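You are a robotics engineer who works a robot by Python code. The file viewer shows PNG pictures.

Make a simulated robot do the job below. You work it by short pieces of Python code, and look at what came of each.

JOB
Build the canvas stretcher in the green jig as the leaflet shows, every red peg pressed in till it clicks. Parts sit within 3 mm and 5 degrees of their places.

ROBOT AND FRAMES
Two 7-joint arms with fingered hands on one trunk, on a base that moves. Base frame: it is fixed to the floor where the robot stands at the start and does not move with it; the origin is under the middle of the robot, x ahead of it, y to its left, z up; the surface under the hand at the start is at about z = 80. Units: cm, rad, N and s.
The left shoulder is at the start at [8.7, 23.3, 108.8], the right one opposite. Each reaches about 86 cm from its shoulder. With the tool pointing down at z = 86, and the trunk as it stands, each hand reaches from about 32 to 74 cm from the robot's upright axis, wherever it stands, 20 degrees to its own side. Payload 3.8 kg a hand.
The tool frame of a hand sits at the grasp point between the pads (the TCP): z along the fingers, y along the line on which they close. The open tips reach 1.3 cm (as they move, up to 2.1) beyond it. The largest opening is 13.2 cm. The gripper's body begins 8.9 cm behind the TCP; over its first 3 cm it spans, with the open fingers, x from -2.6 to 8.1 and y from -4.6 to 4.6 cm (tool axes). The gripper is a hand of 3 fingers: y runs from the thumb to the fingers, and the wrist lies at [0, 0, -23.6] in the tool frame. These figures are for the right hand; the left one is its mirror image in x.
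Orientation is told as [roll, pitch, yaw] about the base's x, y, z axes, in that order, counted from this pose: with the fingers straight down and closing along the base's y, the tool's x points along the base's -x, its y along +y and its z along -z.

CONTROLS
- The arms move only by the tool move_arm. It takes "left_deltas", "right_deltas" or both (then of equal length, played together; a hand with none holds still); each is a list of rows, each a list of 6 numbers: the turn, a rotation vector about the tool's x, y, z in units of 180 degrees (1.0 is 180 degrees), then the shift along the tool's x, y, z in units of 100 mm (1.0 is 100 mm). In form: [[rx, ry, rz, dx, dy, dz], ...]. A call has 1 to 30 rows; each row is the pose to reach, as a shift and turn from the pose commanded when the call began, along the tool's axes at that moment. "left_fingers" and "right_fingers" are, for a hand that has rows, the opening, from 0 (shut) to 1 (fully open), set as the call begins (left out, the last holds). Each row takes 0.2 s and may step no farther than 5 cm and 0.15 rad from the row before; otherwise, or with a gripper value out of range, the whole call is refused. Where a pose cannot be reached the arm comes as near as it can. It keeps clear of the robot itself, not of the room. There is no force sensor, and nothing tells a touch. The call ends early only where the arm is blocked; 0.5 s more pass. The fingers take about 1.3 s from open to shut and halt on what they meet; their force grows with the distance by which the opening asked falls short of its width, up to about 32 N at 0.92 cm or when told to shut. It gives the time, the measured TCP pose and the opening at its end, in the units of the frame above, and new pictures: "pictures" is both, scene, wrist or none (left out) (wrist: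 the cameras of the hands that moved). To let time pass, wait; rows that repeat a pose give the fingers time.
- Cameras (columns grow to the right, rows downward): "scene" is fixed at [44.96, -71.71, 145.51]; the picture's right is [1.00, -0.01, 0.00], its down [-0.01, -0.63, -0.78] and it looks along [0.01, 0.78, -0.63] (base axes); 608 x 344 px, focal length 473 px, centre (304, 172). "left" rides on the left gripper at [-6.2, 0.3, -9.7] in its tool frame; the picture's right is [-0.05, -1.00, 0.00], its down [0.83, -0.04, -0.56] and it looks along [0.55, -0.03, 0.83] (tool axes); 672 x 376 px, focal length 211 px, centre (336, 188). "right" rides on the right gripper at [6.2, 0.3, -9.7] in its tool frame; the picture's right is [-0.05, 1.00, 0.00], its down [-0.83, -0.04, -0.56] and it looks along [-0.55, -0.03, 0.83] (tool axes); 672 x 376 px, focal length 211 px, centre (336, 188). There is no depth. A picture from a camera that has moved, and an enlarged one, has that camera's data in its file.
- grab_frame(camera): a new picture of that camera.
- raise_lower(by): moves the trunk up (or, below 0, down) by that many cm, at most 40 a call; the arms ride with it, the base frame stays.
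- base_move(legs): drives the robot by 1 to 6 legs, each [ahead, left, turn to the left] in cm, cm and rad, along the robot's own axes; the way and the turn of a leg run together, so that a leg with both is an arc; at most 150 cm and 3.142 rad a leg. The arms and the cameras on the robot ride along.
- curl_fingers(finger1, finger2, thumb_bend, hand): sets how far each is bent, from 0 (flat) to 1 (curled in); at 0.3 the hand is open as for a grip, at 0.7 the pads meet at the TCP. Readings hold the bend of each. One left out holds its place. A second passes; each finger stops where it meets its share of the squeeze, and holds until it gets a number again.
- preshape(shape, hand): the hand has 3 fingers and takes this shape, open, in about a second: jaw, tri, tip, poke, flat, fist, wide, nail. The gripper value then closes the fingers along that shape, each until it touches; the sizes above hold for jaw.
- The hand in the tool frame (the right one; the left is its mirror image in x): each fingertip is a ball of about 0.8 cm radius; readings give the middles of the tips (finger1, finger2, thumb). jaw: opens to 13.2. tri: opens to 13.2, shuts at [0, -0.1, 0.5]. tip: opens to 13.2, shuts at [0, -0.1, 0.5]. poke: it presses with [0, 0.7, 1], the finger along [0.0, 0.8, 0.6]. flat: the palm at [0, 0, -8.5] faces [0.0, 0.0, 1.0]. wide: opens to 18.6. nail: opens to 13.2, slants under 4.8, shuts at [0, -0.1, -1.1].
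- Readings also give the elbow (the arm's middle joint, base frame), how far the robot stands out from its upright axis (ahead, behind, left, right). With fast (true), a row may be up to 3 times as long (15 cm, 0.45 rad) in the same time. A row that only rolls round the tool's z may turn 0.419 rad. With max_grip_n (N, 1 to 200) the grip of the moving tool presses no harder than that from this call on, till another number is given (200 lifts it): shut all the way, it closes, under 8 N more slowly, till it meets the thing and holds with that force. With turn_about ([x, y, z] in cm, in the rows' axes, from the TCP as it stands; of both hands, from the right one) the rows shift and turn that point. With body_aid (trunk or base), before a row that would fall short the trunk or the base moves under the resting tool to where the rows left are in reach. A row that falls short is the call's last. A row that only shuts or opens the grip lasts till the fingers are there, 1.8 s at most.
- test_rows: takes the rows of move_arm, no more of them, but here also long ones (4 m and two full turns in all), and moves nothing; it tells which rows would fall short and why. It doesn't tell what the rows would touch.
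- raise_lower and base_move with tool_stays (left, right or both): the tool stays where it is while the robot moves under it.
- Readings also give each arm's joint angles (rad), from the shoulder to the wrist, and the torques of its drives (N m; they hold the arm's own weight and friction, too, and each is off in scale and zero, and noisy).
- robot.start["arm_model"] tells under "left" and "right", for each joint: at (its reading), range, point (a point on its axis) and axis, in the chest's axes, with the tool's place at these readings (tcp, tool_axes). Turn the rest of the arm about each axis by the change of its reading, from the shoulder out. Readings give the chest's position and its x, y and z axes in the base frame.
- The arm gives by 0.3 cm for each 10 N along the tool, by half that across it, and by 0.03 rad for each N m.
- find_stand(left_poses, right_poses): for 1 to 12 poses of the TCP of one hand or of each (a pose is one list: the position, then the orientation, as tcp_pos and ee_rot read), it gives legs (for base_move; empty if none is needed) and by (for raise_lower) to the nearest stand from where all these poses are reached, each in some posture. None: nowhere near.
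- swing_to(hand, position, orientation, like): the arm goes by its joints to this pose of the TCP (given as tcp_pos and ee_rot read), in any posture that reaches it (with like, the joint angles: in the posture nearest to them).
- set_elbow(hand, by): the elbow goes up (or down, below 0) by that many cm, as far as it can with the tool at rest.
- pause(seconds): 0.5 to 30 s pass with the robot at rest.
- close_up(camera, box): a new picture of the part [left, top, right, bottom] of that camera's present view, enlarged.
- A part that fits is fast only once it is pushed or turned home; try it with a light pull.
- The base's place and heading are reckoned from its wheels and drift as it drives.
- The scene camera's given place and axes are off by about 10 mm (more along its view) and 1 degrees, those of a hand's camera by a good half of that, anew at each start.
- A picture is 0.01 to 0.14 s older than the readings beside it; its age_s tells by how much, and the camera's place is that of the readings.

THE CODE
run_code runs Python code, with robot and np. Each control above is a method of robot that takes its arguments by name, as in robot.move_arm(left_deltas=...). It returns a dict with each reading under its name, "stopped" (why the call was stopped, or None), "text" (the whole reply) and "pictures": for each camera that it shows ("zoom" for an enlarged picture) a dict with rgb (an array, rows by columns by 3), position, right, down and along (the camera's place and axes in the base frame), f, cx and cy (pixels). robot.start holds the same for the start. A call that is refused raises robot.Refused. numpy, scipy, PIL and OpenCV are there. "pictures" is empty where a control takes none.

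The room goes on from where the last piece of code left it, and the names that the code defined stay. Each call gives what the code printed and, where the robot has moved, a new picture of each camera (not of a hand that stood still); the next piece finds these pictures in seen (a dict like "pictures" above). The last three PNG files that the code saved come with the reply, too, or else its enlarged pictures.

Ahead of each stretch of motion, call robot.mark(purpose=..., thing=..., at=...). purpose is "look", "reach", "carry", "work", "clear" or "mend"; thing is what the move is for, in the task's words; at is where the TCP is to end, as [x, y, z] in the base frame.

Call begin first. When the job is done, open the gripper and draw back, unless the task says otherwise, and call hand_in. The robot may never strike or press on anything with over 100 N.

Request:
begin()

```text
The code runs in /workdir/runs/start0.
time: 0.0
left_tcp_pos: [30.4, 21.23, 113.13]
left_ee_rot: [0.0, -0.002, -0.001]
left_opening: 13.2
left_shape: jaw
left_bend: [0.3, 0.3, 0.3]
left_fingertips: [[-1.23, 7.35, 0.42], [1.28, 7.41, 0.47], [-0.06, -7.51, 0.38]]
left_joint angles: [2.337, 1.449, -0.852, 2.117, -0.737, 2.011, -0.087]
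left_joint torques: [8.56, -0.19, 4.59, -4.31, -0.07, -0.08, 0.0]
left_elbow: [26.33, 47.19, 122.19]
right_tcp_pos: [37.16, -1.18, 100.69]
right_ee_rot: [-0.001, -0.001, 0.0]
right_opening: 13.22
right_shape: jaw
right_bend: [0.3, 0.3, 0.3]
right_fingertips: [[1.26, 7.42, 0.43], [-1.15, 7.44, 0.42], [0.07, -7.52, 0.37]]
right_joint angles: [2.039, 0.684, -0.848, 1.962, 1.843, -1.965, 0.229]
right_joint torques: [14.45, 3.3, 3.85, -0.85, 0.06, -0.06, 0.01]
right_elbow: [40.3, -28.32, 112.23]
trunk travel left (down, up): [-37.5, 10.7]
robot x, y, heading: [-0.05, 0.08, 0.0]
stands out: [46.9, 28.0, 54.1, 35.0]
chest position: [3.97, 0.0, 107.27]
chest axes: [[0.8929, 0.0, -0.4503], [0.0, 1.0, 0.0], [0.4503, 0.0, 0.8929]]
at 0 s; pictures: scene, right, left
```

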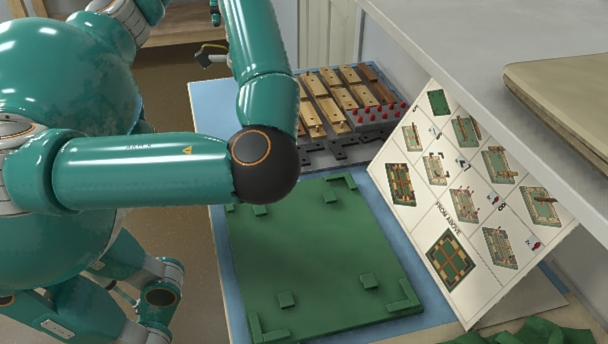

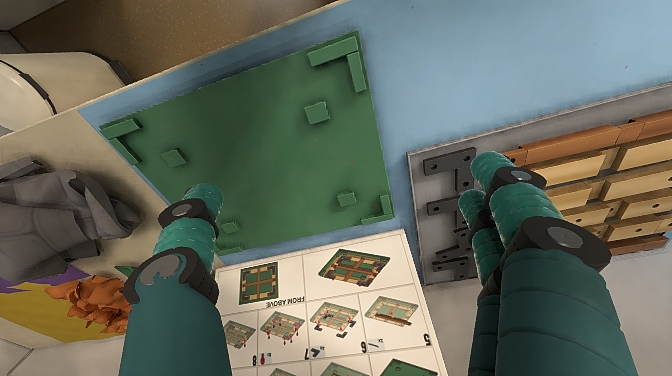

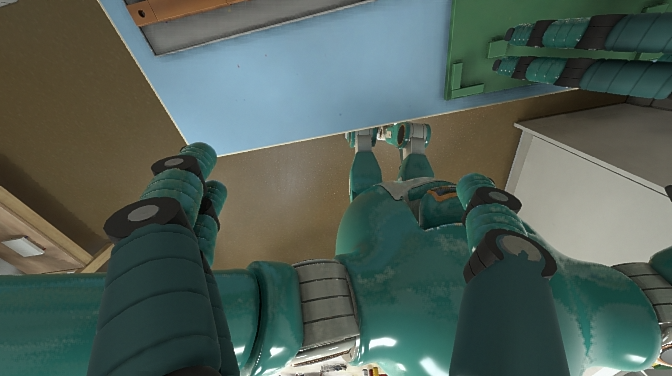

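```python
from PIL import Image
import numpy as np
def save(p,name):
    Image.fromarray(np.asarray(p['rgb']).astype(np.uint8)).save(name)
def zoom(cam,box,name):
    r=robot.close_up(camera=cam,box=box)
    p=r['pictures']['zoom']; save(p,name); return p
print(robot.start.keys())
print(robot.start['arm_model'])
for k,p in robot.start['pictures'].items():
    print(k,{a:b for a,b in p.items() if a!='rgb'})
z1=zoom('scene',[360,70,590,340],'a.png')
z2=zoom('scene',[280,50,420,180],'b.png')
z3=zoom('scene',[200,160,440,344],'c.png')
print(z1['rgb'].shape,z2['rgb'].shape)
```

```text
dict_keys(['stopped', 'text', 'time', 'left_tcp_pos', 'left_ee_rot', 'left_opening', 'left_shape', 'left_bend', 'left_fingertips', 'left_joint angles', 'left_joint torques', 'left_elbow', 'right_tcp_pos', 'right_ee_rot', 'right_opening', 'right_shape', 'right_bend', 'right_fingertips', 'right_joint angles', 'right_joint torques', 'right_elbow', 'trunk travel left (down, up)', 'robot x, y, heading', 'stands out', 'chest position', 'chest axes', 'pictures', 'arm_model'])
{'left': {'at': [2.33682, 1.44862, -0.85137, 2.11726, -0.73723, 2.00992, -0.08762], 'range': [[-1.15192, 2.96706], [-0.40143, 2.56563], [-2.56563, 2.56563], [0.03491, 2.51327], [-2.86234, 2.86234], [-2.00713, 2.00713], [-3.00197, 3.00197]], 'point': [[2.0, 17.39, 0.0], [3.47, 23.27, 3.3], [6.33, 30.89, 8.53], [13.1, 46.96, 23.16], [12.75, 39.48, 29.75], [10.3, 21.25, 38.19], [12.78, 21.24, 33.27]], 'axis': [[0.0, -0.9553, -0.2955], [-0.6932, -0.213, 0.6885], [-0.2954, -0.7875, -0.541], [0.9546, -0.2209, -0.1996], [0.1213, 0.9009, -0.4169], [0.8896, 0.0877, 0.4483], [-0.4502, 0.0018, 0.8929]], 'slides': [False, False, False, False, False, False, False], 'tcp': [20.94, 21.21, 17.08], 'tool_axes': [[-0.8929, -0.0001, -0.4502], [0.0007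, 1.0, -0.0017], [0.4502, -0.0018, -0.8929]]}, 'right': {'at': [2.03907, 0.68347, -0.84823, 1.96158, 1.84289, -1.96472, 0.22899], 'range': [[-1.15192, 2.96706], [-0.40143, 2.56563], [-2.56563, 2.56563], [0.03491, 2.51327], [-2.86234, 2.86234], [-2.00713, 2.00713], [-3.00197, 3.00197]], 'point': [[2.0, -17.39, 0.0], [3.82, -23.42, 2.83], [11.82, -25.68, 7.76], [30.36, -28.36, 20.7], [29.14, -19.45, 25.0], [21.86, -1.25, 30.04], [24.34, -1.25, 25.12]], 'axis': [[0.0, -0.9553, 0.2955], [0.4513, -0.2637, -0.8525], [0.8276, -0.2337, 0.5104], [-0.5593, -0.4211, 0.714], [-0.3597, 0.8993, 0.2486], [0.8697, 0.2267, 0.4385], [0.4502, 0.0001, -0.8929]], 'slides': [False, False, False, False, False, False, False], 'tcp': [32.5, -1.24, 8.93], 'tool_axes': [[-0.8929, 0.0003, -0.4502], [0.0002, 1.0, 0.0002], [0.4502, 0.0001, -0.8929]]}}
scene {'position': array([ 44.96, -71.71, 145.51]), 'right': array([ 0.9999, -0.0148,  0.    ]), 'down': array([-0.0093, -0.6259, -0.7799]), 'along': array([ 0.0116,  0.7798, -0.626 ]), 'f': 472.6, 'cx': 304.0, 'cy': 172.0, 'age_s': 0.021}
right {'position': array([ 30.9 ,  -0.92, 110.59]), 'right': array([ 0.0527,  0.9986, -0.0016]), 'down': array([ 0.8304, -0.0429,  0.5557]), 'along': array([ 0.5548, -0.0305, -0.8314]), 'f': 211.3, 'cx': 336.0, 'cy': 188.0, 'age_s': 0.04}
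left {'position': array([ 36.67,  21.58, 122.95]), 'right': array([ 0.0522, -0.9986,  0.0016]), 'down': array([-0.8297, -0.0425,  0.5566]), 'along': array([-0.5557, -0.0304, -0.8308]), 'f': 211.3, 'cx': 336.0, 'cy': 188.0, 'age_s': 0.035}
(344, 608, 3) (344, 608, 3)
at 0 s; pictures: a.png, b.png, c.png
```

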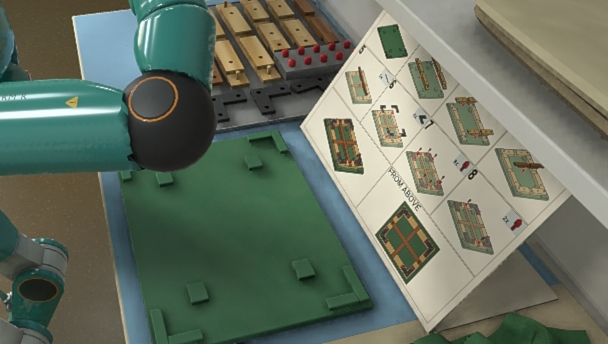

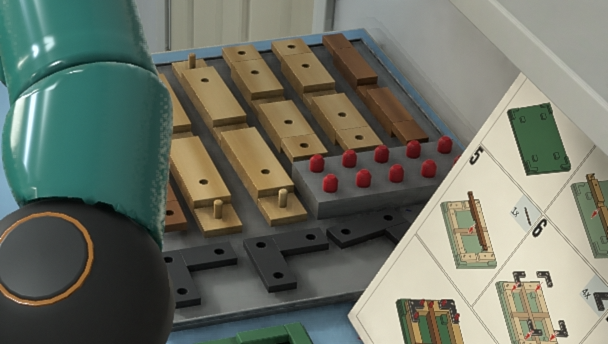

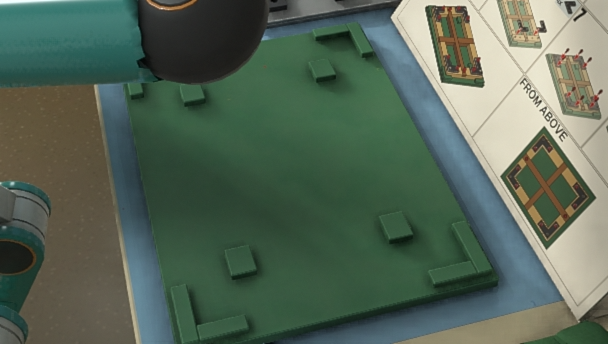

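```python
import cv2
def up(p,s=2):
    return cv2.resize(np.asarray(p['rgb']).astype(np.uint8),None,fx=s,fy=s,interpolation=cv2.INTER_CUBIC)
zs=[]
for box in ([395,80,495,137],[395,125,495,182],[440,125,540,182],[470,165,570,222],[375,160,475,217],[420,185,520,242],[465,215,565,272],[410,225,510,292]):
    zs.append(robot.close_up(camera='scene',box=box)['pictures']['zoom'])
    print({a:b for a,b in zs[-1].items() if a in('f','cx','cy')})
im=lambda i:np.asarray(zs[i]['rgb']).astype(np.uint8)
Image.fromarray(np.vstack([np.hstack([im(0),im(1)]),np.hstack([im(2),im(3)])])).save('a.png')
Image.fromarray(np.vstack([np.hstack([im(4),im(5)]),np.hstack([im(6),im(7)])])).save('b.png')
z=robot.close_up(camera='right',box=[210,230,450,376])['pictures']['zoom']
Image.fromarray(up(z)[::-1,::-1]).save('c.png')
```

```text
{'f': 2852.0, 'cx': -546.9, 'cy': 555.2}
{'f': 2852.0, 'cx': -546.9, 'cy': 283.6}
{'f': 2852.0, 'cx': -818.5, 'cy': 283.6}
{'f': 2852.0, 'cx': -999.6, 'cy': 42.2}
{'f': 2852.0, 'cx': -426.2, 'cy': 72.4}
{'f': 2852.0, 'cx': -697.8, 'cy': -78.5}
{'f': 2852.0, 'cx': -969.4, 'cy': -259.5}
{'f': 2426.3, 'cx': -497.0, 'cy': -272.1}
at 0 s; pictures: a.png, b.png, c.png
```

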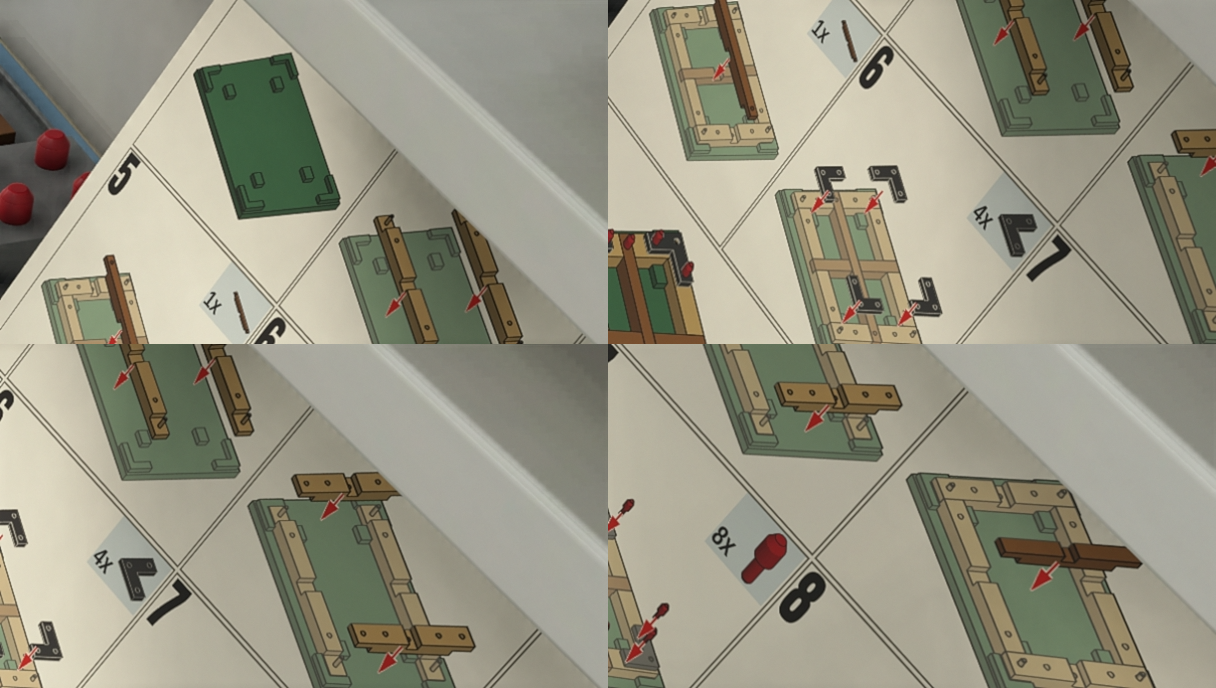

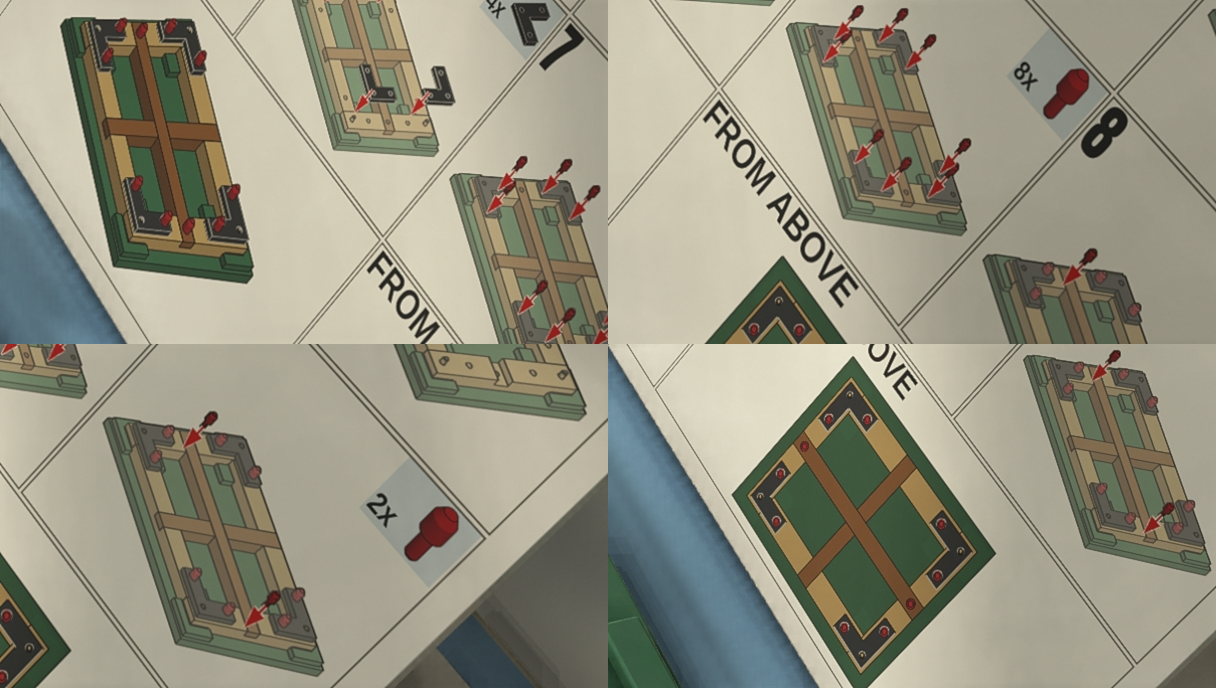

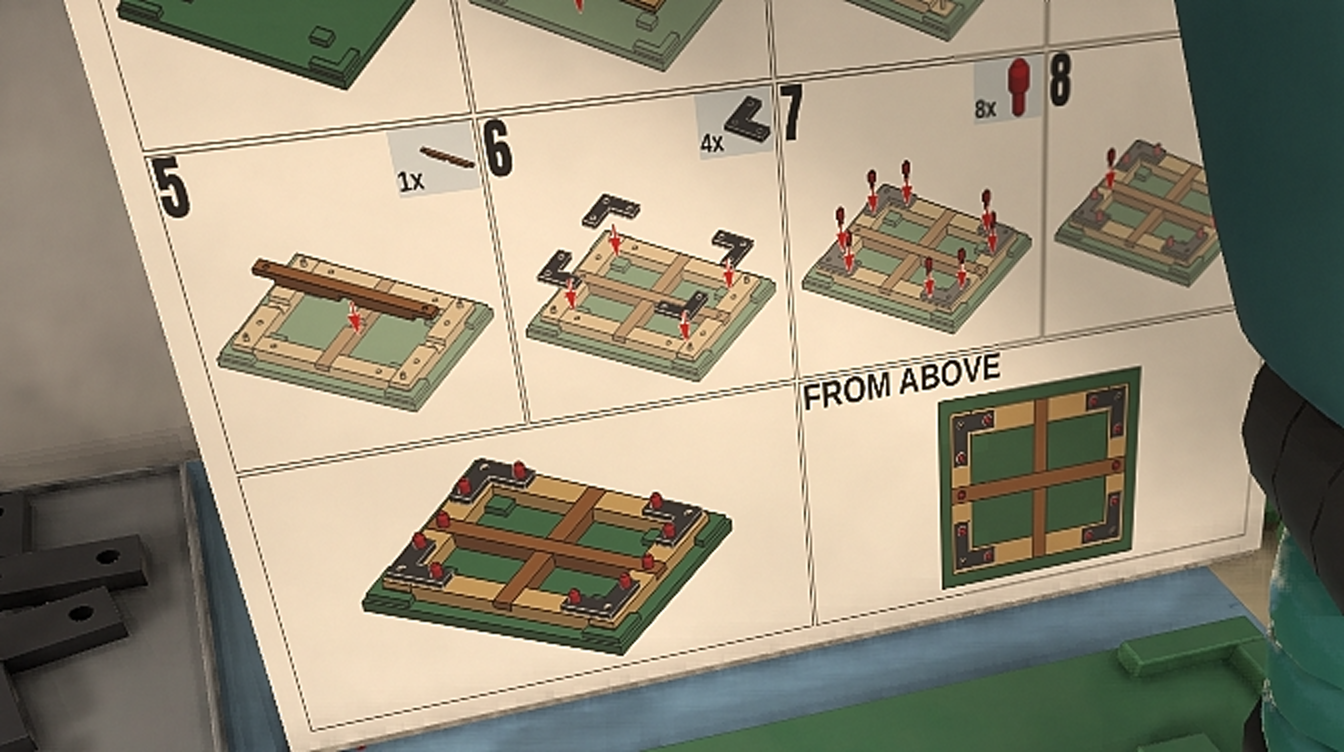

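```python
def mosaic(cam,box,s=6):
    # sharp mosaic of a part of a camera's view; returns a picture dict
    W,H=(608,344) if cam=='scene' else (672,376)
    w,h=W/s,H/s
    l,t,r,b=box
    out=np.zeros((int((b-t)*s),int((r-l)*s),3),np.float32); wt=np.zeros(out.shape[:2],np.float32)
    nx=int(np.ceil((r-l)/(w-4))); ny=int(np.ceil((b-t)/(h-4)))
    f0=472.6 if cam=='scene' else 211.3
    F=f0*s; CX=(W/2-l)*s; CY=(H/2-t)*s
    for i in range(nx):
        for j in range(ny):
            x0=min(max(l+i*(w-4),0),W-w); y0=min(max(t+j*(h-4),0),H-h)
            p=robot.close_up(camera=cam,box=[int(x0),int(y0),int(x0)+int(w),int(y0)+int(h)])['pictures']['zoom']
            k=F/p['f']
            M=np.array([[k,0,CX-k*p['cx']+(k-1)*0.5],[0,k,CY-k*p['cy']+(k-1)*0.5]])
            a=np.asarray(p['rgb']).astype(np.float32)
            m=np.zeros(a.shape[:2],np.float32); m[2:-2,2:-2]=1
            mm=cv2.warpAffine(m,M,out.shape[1::-1])
            out+=cv2.warpAffine(a,M,out.shape[1::-1],flags=cv2.INTER_CUBIC)*mm[...,None]; wt+=mm
    out=np.clip(out/np.maximum(wt,1e-6)[...,None],0,255).astype(np.uint8)
    q=dict(p); q.update(rgb=out,f=F,cx=CX,cy=CY)
    return q
def ray(p,u,v):
    d=np.array(p['along'])+np.array(p['right'])*(u-p['cx'])/p['f']+np.array(p['down'])*(v-p['cy'])/p['f']
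    return np.array(p['position'],float),d/np.linalg.norm(d)
def onz(p,u,v,z):
    o,d=ray(p,u,v); return o+d*(z-o[2])/d[2]
def proj(p,X):
    X=np.asarray(X,float)-p['position']
    w=X@p['along']
    return np.stack([p['cx']+p['f']*(X@p['right'])/w,p['cy']+p['f']*(X@p['down'])/w],-1)
def ortho(p,xr,yr,z,s=20,grid=True):
    # top view: up = +x, left = +y
    xs=xr[1]-(np.arange(int((xr[1]-xr[0])*s))+.5)/s; ys=yr[1]-(np.arange(int((yr[1]-yr[0])*s))+.5)/s
    X,Y=np.meshgrid(xs,ys,indexing='ij')
    uv=proj(p,np.stack([X,Y,np.full_like(X,z)],-1)).astype(np.float32)-0.5
    o=cv2.remap(np.asarray(p['rgb']).astype(np.uint8),uv[...,0],uv[...,1],cv2.INTER_CUBIC)
    if grid:
        g=o.copy()
        st=5 if xr[1]-xr[0]>20 else 1
        for x in range(int(np.ceil(xr[0]/st))*st,int(xr[1])+1,st):
            r=int((xr[1]-x)*s); cv2.line(g,(0,r),(o.shape[1],r),(255,255,255),1); cv2.putText(o,str(x),(2,r-2),0,0.45,(255,255,0),1);cv2.putText(g,str(x),(2,r-2),0,0.45,(255,255,0),1)
        for y in range(int(np.ceil(yr[0]/st))*st,int(yr[1])+1,st):
            c=int((yr[1]-y)*s); cv2.line(g,(c,0),(c,o.shape[0]),(255,255,255),1); cv2.putText(o,str(y),(c+2,12),0,0.45,(255,255,0),1);cv2.putText(g,str(y),(c+2,12),0,0.45,(255,255,0),1)
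        o=cv2.addWeighted(o,0.75,g,0.25,0)
    return o
def sv(a,n): Image.fromarray(a).save(n)
S0t=mosaic('scene',[270,50,430,185]); save(S0t,'a.png')
S0j=mosaic('scene',[200,160,440,344],4); save(S0j,'b.png')
R0=mosaic('right',[80,10,672,300],3); save(R0,'c.png')
L0=mosaic('left',[0,0,672,200],3)
```

```text
at 0 s; pictures: a.png, b.png, c.png
```

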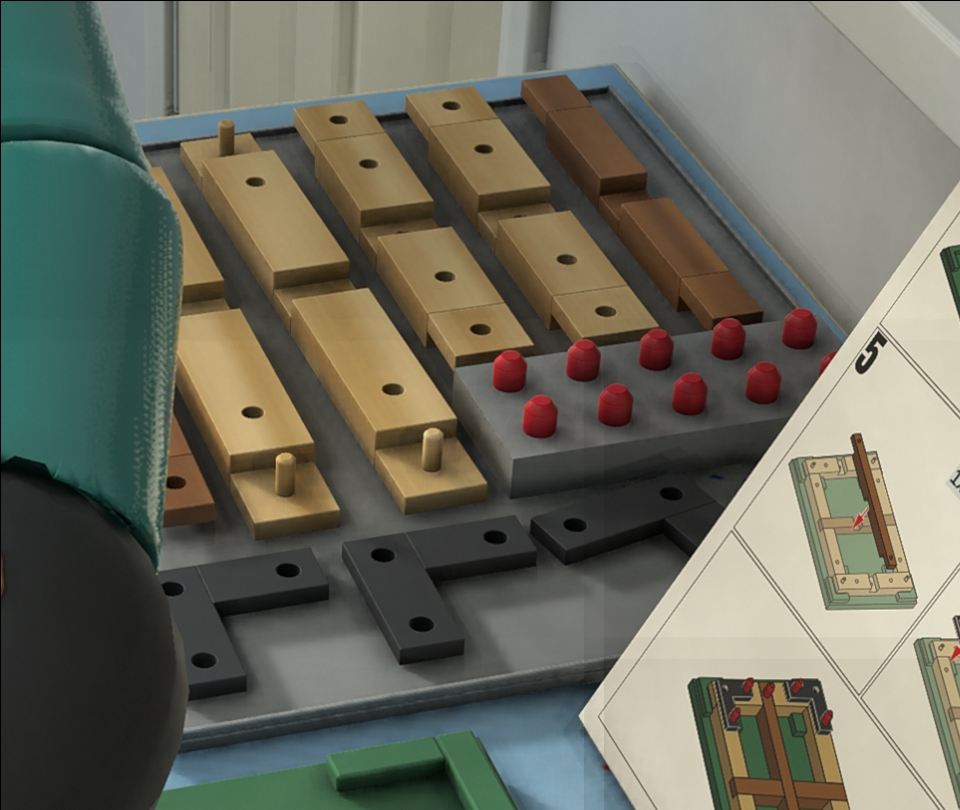

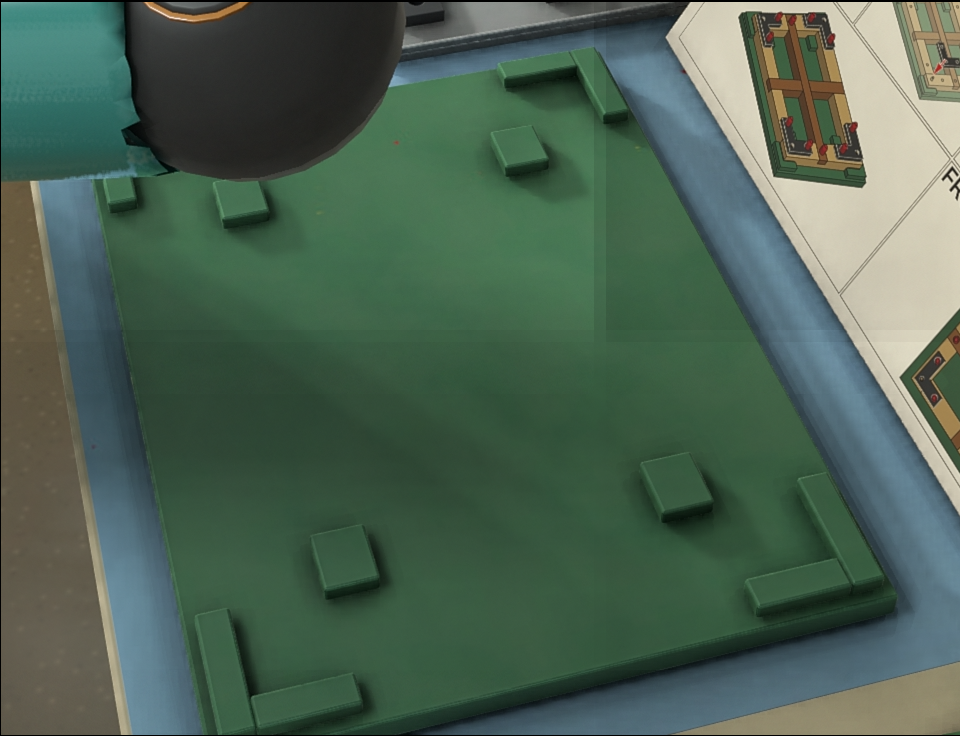

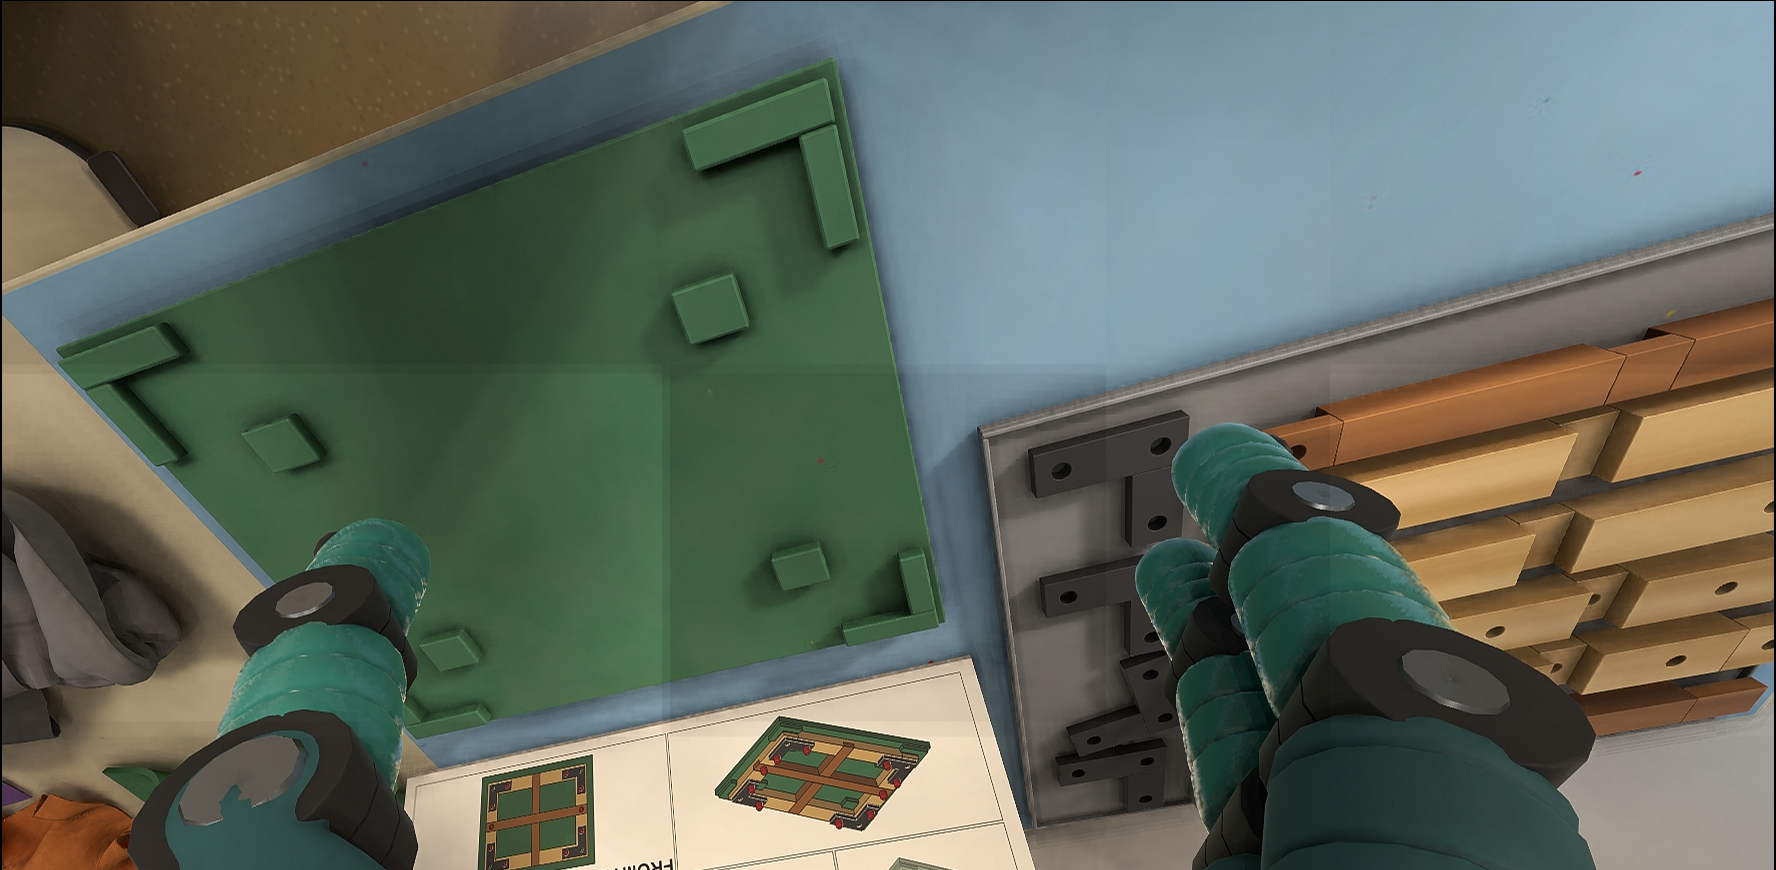

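```python
Sall=mosaic('scene',[180,40,608,344],3)
Rall=mosaic('right',[0,0,672,376],3)
Lall=mosaic('left',[0,0,672,376],3)
sv(ortho(Sall,(20,90),(-50,60),81.5,12),'a.png')
sv(ortho(Rall,(20,90),(-50,60),81.5,12),'b.png')
sv(ortho(Lall,(20,60),(-50,60),81.5,12),'c.png')
```

```text
at 0 s; pictures: a.png, b.png, c.png
```

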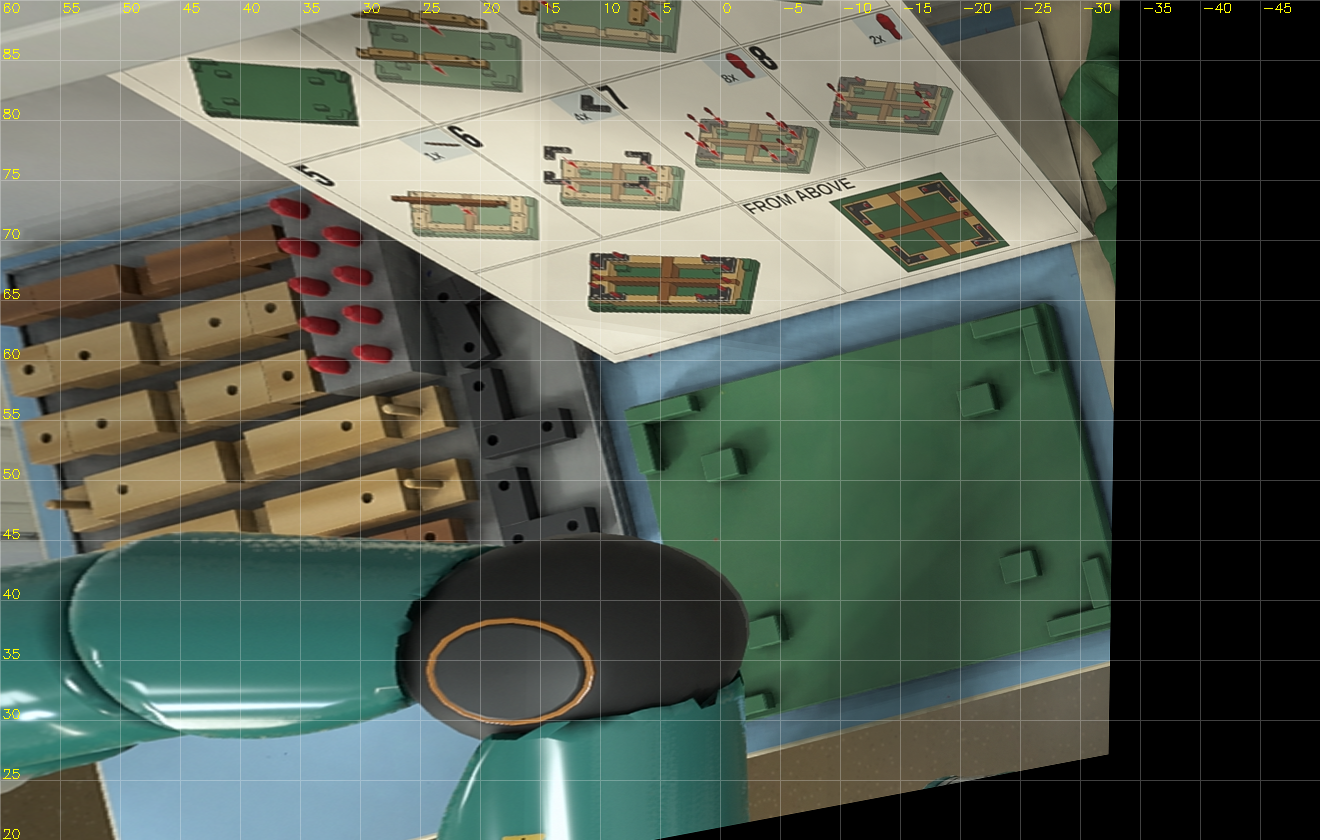

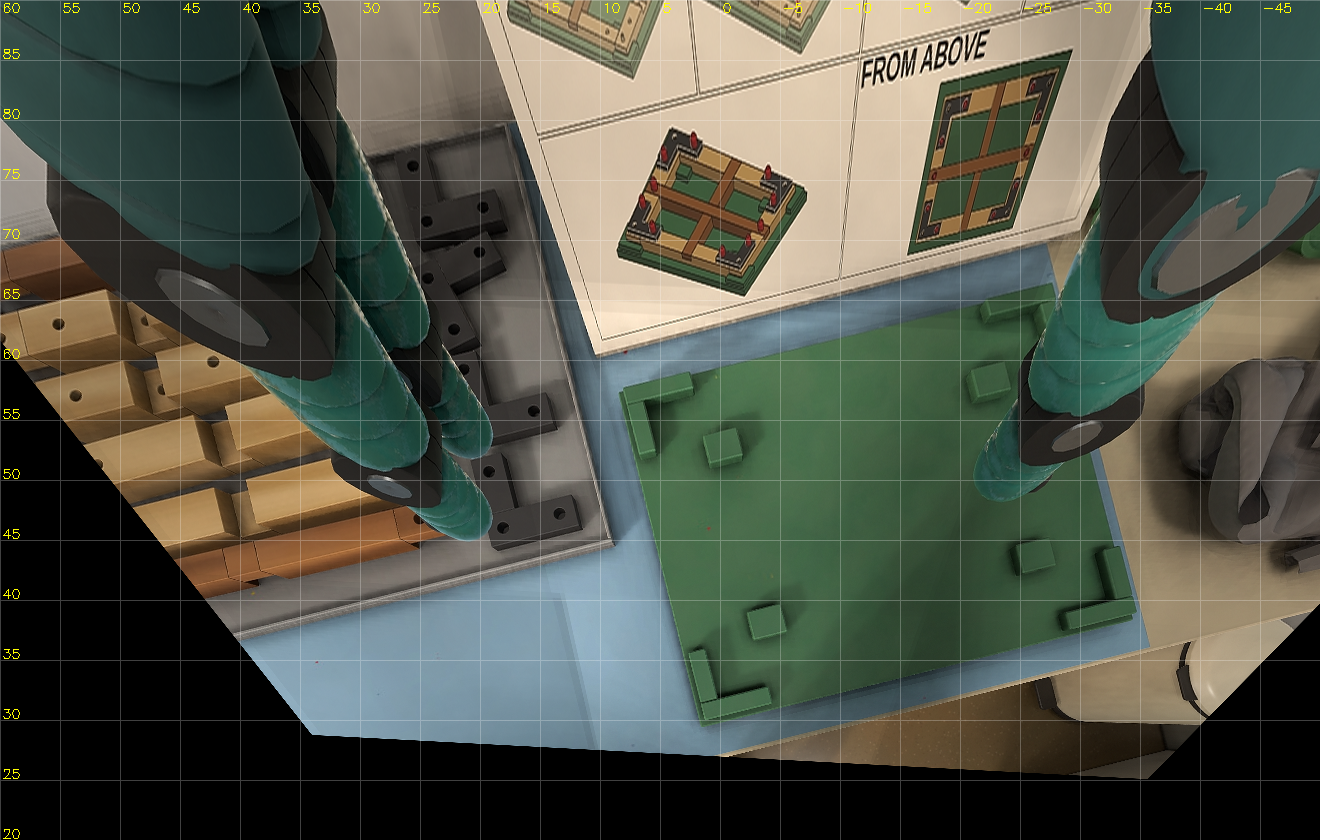

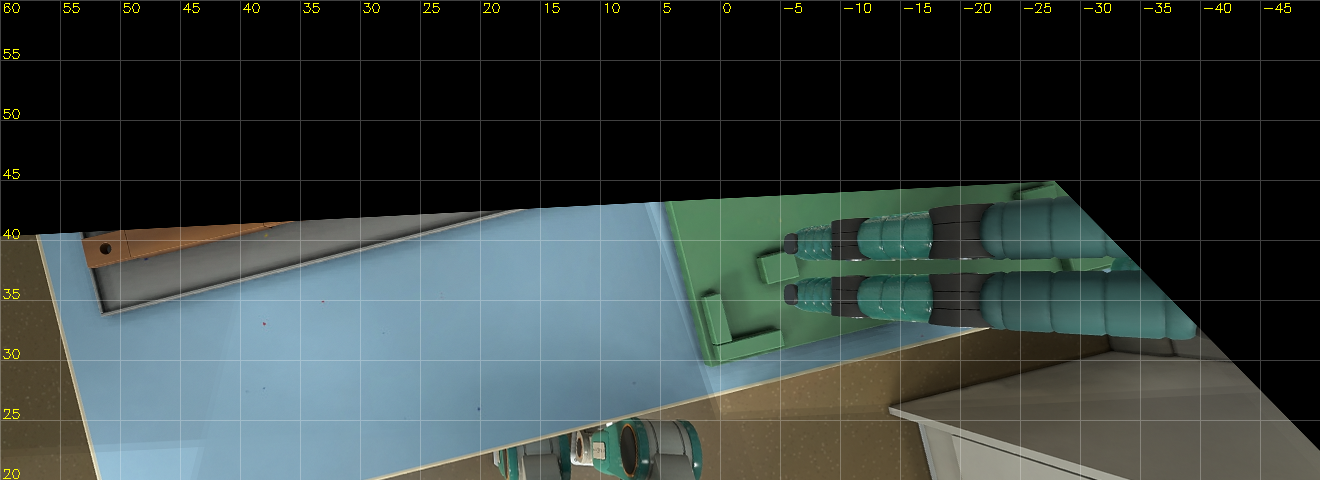

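```python
a=mosaic('scene',[0,0,608,344],3)
sv(a['rgb'],'a.png')
sv(Rall['rgb'],'b.png'); sv(Lall['rgb'],'c.png')
```

```text
at 0 s; pictures: a.png
```

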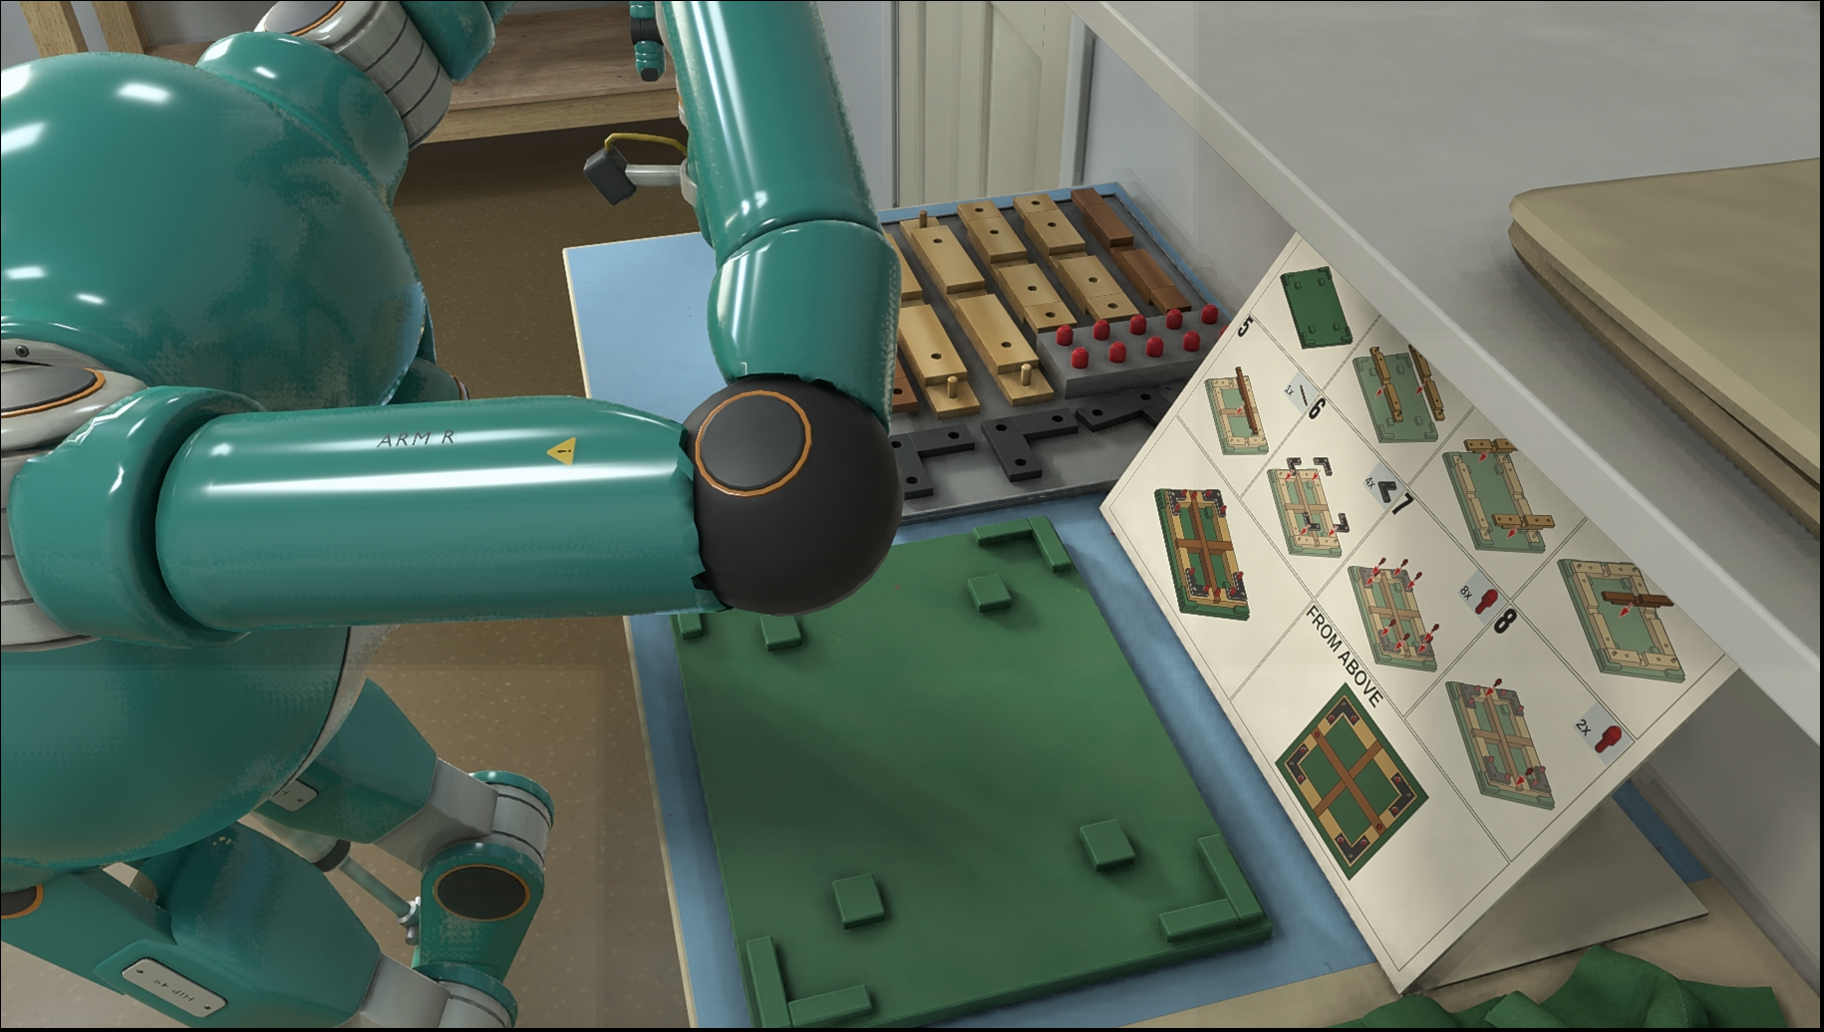

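```python
TH=0.25
def W(u,v,z,th=None):
    th=TH if th is None else th
    return np.array([np.cos(th)*u-np.sin(th)*v,np.sin(th)*u+np.cos(th)*v,z])
def T(X,th=None):
    th=TH if th is None else th
    X=np.asarray(X,float)
    return np.stack([np.cos(th)*X[...,0]+np.sin(th)*X[...,1],-np.sin(th)*X[...,0]+np.cos(th)*X[...,1],X[...,2]],-1)
def tri(obs):
    A=np.zeros((3,3));b=np.zeros(3)
    for p,u,v in obs:
        o,d=ray(p,u,v);M=np.eye(3)-np.outer(d,d);A+=M;b+=M@o
    X=np.linalg.solve(A,b)
    return X,[np.round(proj(p,X)-[u,v],1) for p,u,v in obs]
for n,a,b in [('blk FL',(519,142),(799,563)),('blk FR',(676,478),(448,649)),('blk NR',(342,555),(277,445))]:
    X,e=tri([(S0j,*a),(R0,*b)]);print(n,X.round(2),T(X).round(2),e)
for n,a,b in [('pl1 a',(203,660),(1061,470)),('pl1 c',(172,589),(1159,446)),('pl1 b',(287,570),(1157,522)),('pl2 a',(421,624),(1068,597)),('leaf BL',(580,716),(972,657)),('brace hole',(176,482),(1298,450))]:
    X,e=tri([(S0t,*a),(R0,*b)]);print(n,X.round(2),T(X).round(2),e)
for n,a,z in [('lb1 pin',(285,490),81.5),('lb2 pin',(432,465),81.5),('lb2 pin2',(227,152),81.5),('sb1',(481,329),82.7),('sb1',(339,120),82.7),('sb2',(605,311),82.7),('sb2',(451,105),82.7),('brace',(725,295),82.7),('brace',(550,85),82.7),('peg',(540,400),84.7),('peg',(510,356),84.7),('peg',(799,313),84.7),('peg',(764,367),84.7)]:
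    print(n,T(onz(S0t,*a,z)).round(1))
P=lambda u,v,z,yaw:list(W(u,v,z))+[0,0,TH+yaw]
for sg in (1,-1):
    y=sg*np.pi/2
    poses=[P(54,24,83,y),P(77,28,83,y),P(79,14,86,y),P(79,10,86,y),P(77,3,82,y),P(34,-25,83,y),P(52,-25,83,y),P(52,-38,86,y),P(34,-38,86,y),P(43,-38,84,0),P(43,-12,84,0)]
    print(sg,robot.find_stand(left_poses=poses))
    print(sg,robot.find_stand(right_poses=poses))
```

```text
blk FL [51.4  -0.46 82.43] [ 49.68 -13.17  82.43] [array([ 4. , -3.7]), array([-2.2, -4.4])]
blk FR [ 56.68 -21.76  82.57] [ 49.54 -35.1   82.57] [array([ 4.5, -3.4]), array([-1.7, -3.4])]
blk NR [ 42.91 -25.51  82.64] [ 35.26 -35.33  82.64] [array([ 5.3, -1.9]), array([-2.8, -4.2])]
pl1 a [46.55 12.92 81.55] [48.3   1.   81.55] [array([  9.9, -10.8]), array([-5.7, -9.2])]
pl1 c [45.41 17.45 81.59] [48.31  5.68 81.59] [array([  9.4, -11.3]), array([-6.7, -9.4])]
pl1 b [49.84 18.46 81.78] [52.86  5.56 81.78] [array([  8.2, -12.4]), array([-7.2, -8.8])]
pl2 a [54.76 14.79 81.84] [56.72  0.78 81.84] [array([  8. , -12.8]), array([-6.3, -8.2])]
leaf BL [60.33 10.28 80.86] [61.   -4.96 80.86] [array([  7.7, -12.3]), array([-4.9, -7.2])]
brace hole [45.55 23.58 82.5 ] [49.96 11.58 82.5 ] [array([  7.4, -11.8]), array([-8.6, -8.9])]
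lb1 pin [53.9 10.6 81.5]
lb2 pin [60.2 10.7 81.5]
lb2 pin2 [59.5 39.3 81.5]
sb1 [65.  18.5 82.7]
sb1 [65.  38.9 82.7]
sb2 [70.8 18.5 82.7]
sb2 [70.8 39.  82.7]
brace [76.3 18.5 82.7]
brace [76.2 39.8 82.7]
peg [64.2  9.5 84.7]
peg [64.2 13.  84.7]
peg [77.1 13.1 84.7]
peg [73.9  9.5 84.7]
1 {'stopped': None, 'text': 'legs: [[0.0, 7.5, 0.0], [0.0, 0.0, -1.047]]\nby: 0.0', 'legs': [[0.0, 7.5, 0.0], [0.0, 0.0, -1.047]], 'by': 0.0, 'pictures': {}}
1 {'stopped': None, 'text': 'legs: [[0.0, 15.0, 0.0], [0.0, 0.0, 1.047]]\nby: -10.0', 'legs': [[0.0, 15.0, 0.0], [0.0, 0.0, 1.047]], 'by': -10.0, 'pictures': {}}
-1 {'stopped': None, 'text': 'legs: [[0.0, 7.5, 0.0], [0.0, 0.0, -1.047]]\nby: 0.0', 'legs': [[0.0, 7.5, 0.0], [0.0, 0.0, -1.047]], 'by': 0.0, 'pictures': {}}
-1 {'stopped': None, 'text': 'legs: [[0.0, 15.0, 0.0], [0.0, 0.0, 1.047]]\nby: -10.0', 'legs': [[0.0, 15.0, 0.0], [0.0, 0.0, 1.047]], 'by': -10.0, 'pictures': {}}
at 0 s; pictures: scene
```

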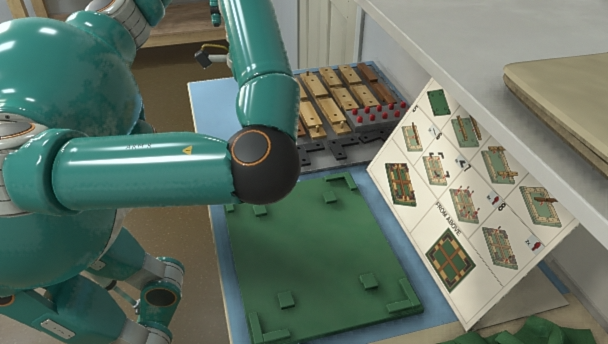

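```python
sv(Rall['rgb'],'rall.png'); sv(Lall['rgb'],'lall.png')
from scipy.spatial.transform import Rotation as Rot
from scipy.optimize import least_squares
AM=robot.start['arm_model']
def fk(hand,q,chest,CA):
    m=AM[hand]; R=np.eye(3); t=np.zeros(3); pts=[]
    for i in range(7):
        p=np.array(m['point'][i]); pts.append(R@p+t)
        Ri=Rot.from_rotvec(np.array(m['axis'][i])/np.linalg.norm(m['axis'][i])*(q[i]-m['at'][i])).as_matrix()
        t=R@(p-Ri@p)+t; R=R@Ri
    tcp=R@np.array(m['tcp'])+t; A=R@np.array(m['tool_axes']).T
    return chest+CA@tcp, CA@A, [chest+CA@p for p in pts]
st=robot.start
ch=np.array(st['chest position']); CA=np.array(st['chest axes']).T
a,b,c=fk('left',st['left_joint angles'],ch,CA);print(a,b.round(3),np.round(c,1))
R0tool=np.diag([-1.,1,-1])
def Rtool(rpy): return Rot.from_euler('xyz',rpy).as_matrix()@R0tool
```

```text
[ 30.35689854  21.2444775  113.09095278] [[-1.    -0.001 -0.001]
 [-0.001  1.    -0.001]
 [ 0.001 -0.001 -1.   ]] [[  5.8  17.4 106.4]
 [  8.6  23.3 108.7]
 [ 13.5  30.9 112. ]
 [ 26.1  47.  122.1]
 [ 28.7  39.5 128.1]
 [ 30.4  21.3 136.7]
 [ 30.4  21.3 131.2]]
at 0 s; pictures: none, as the robot has not moved
```

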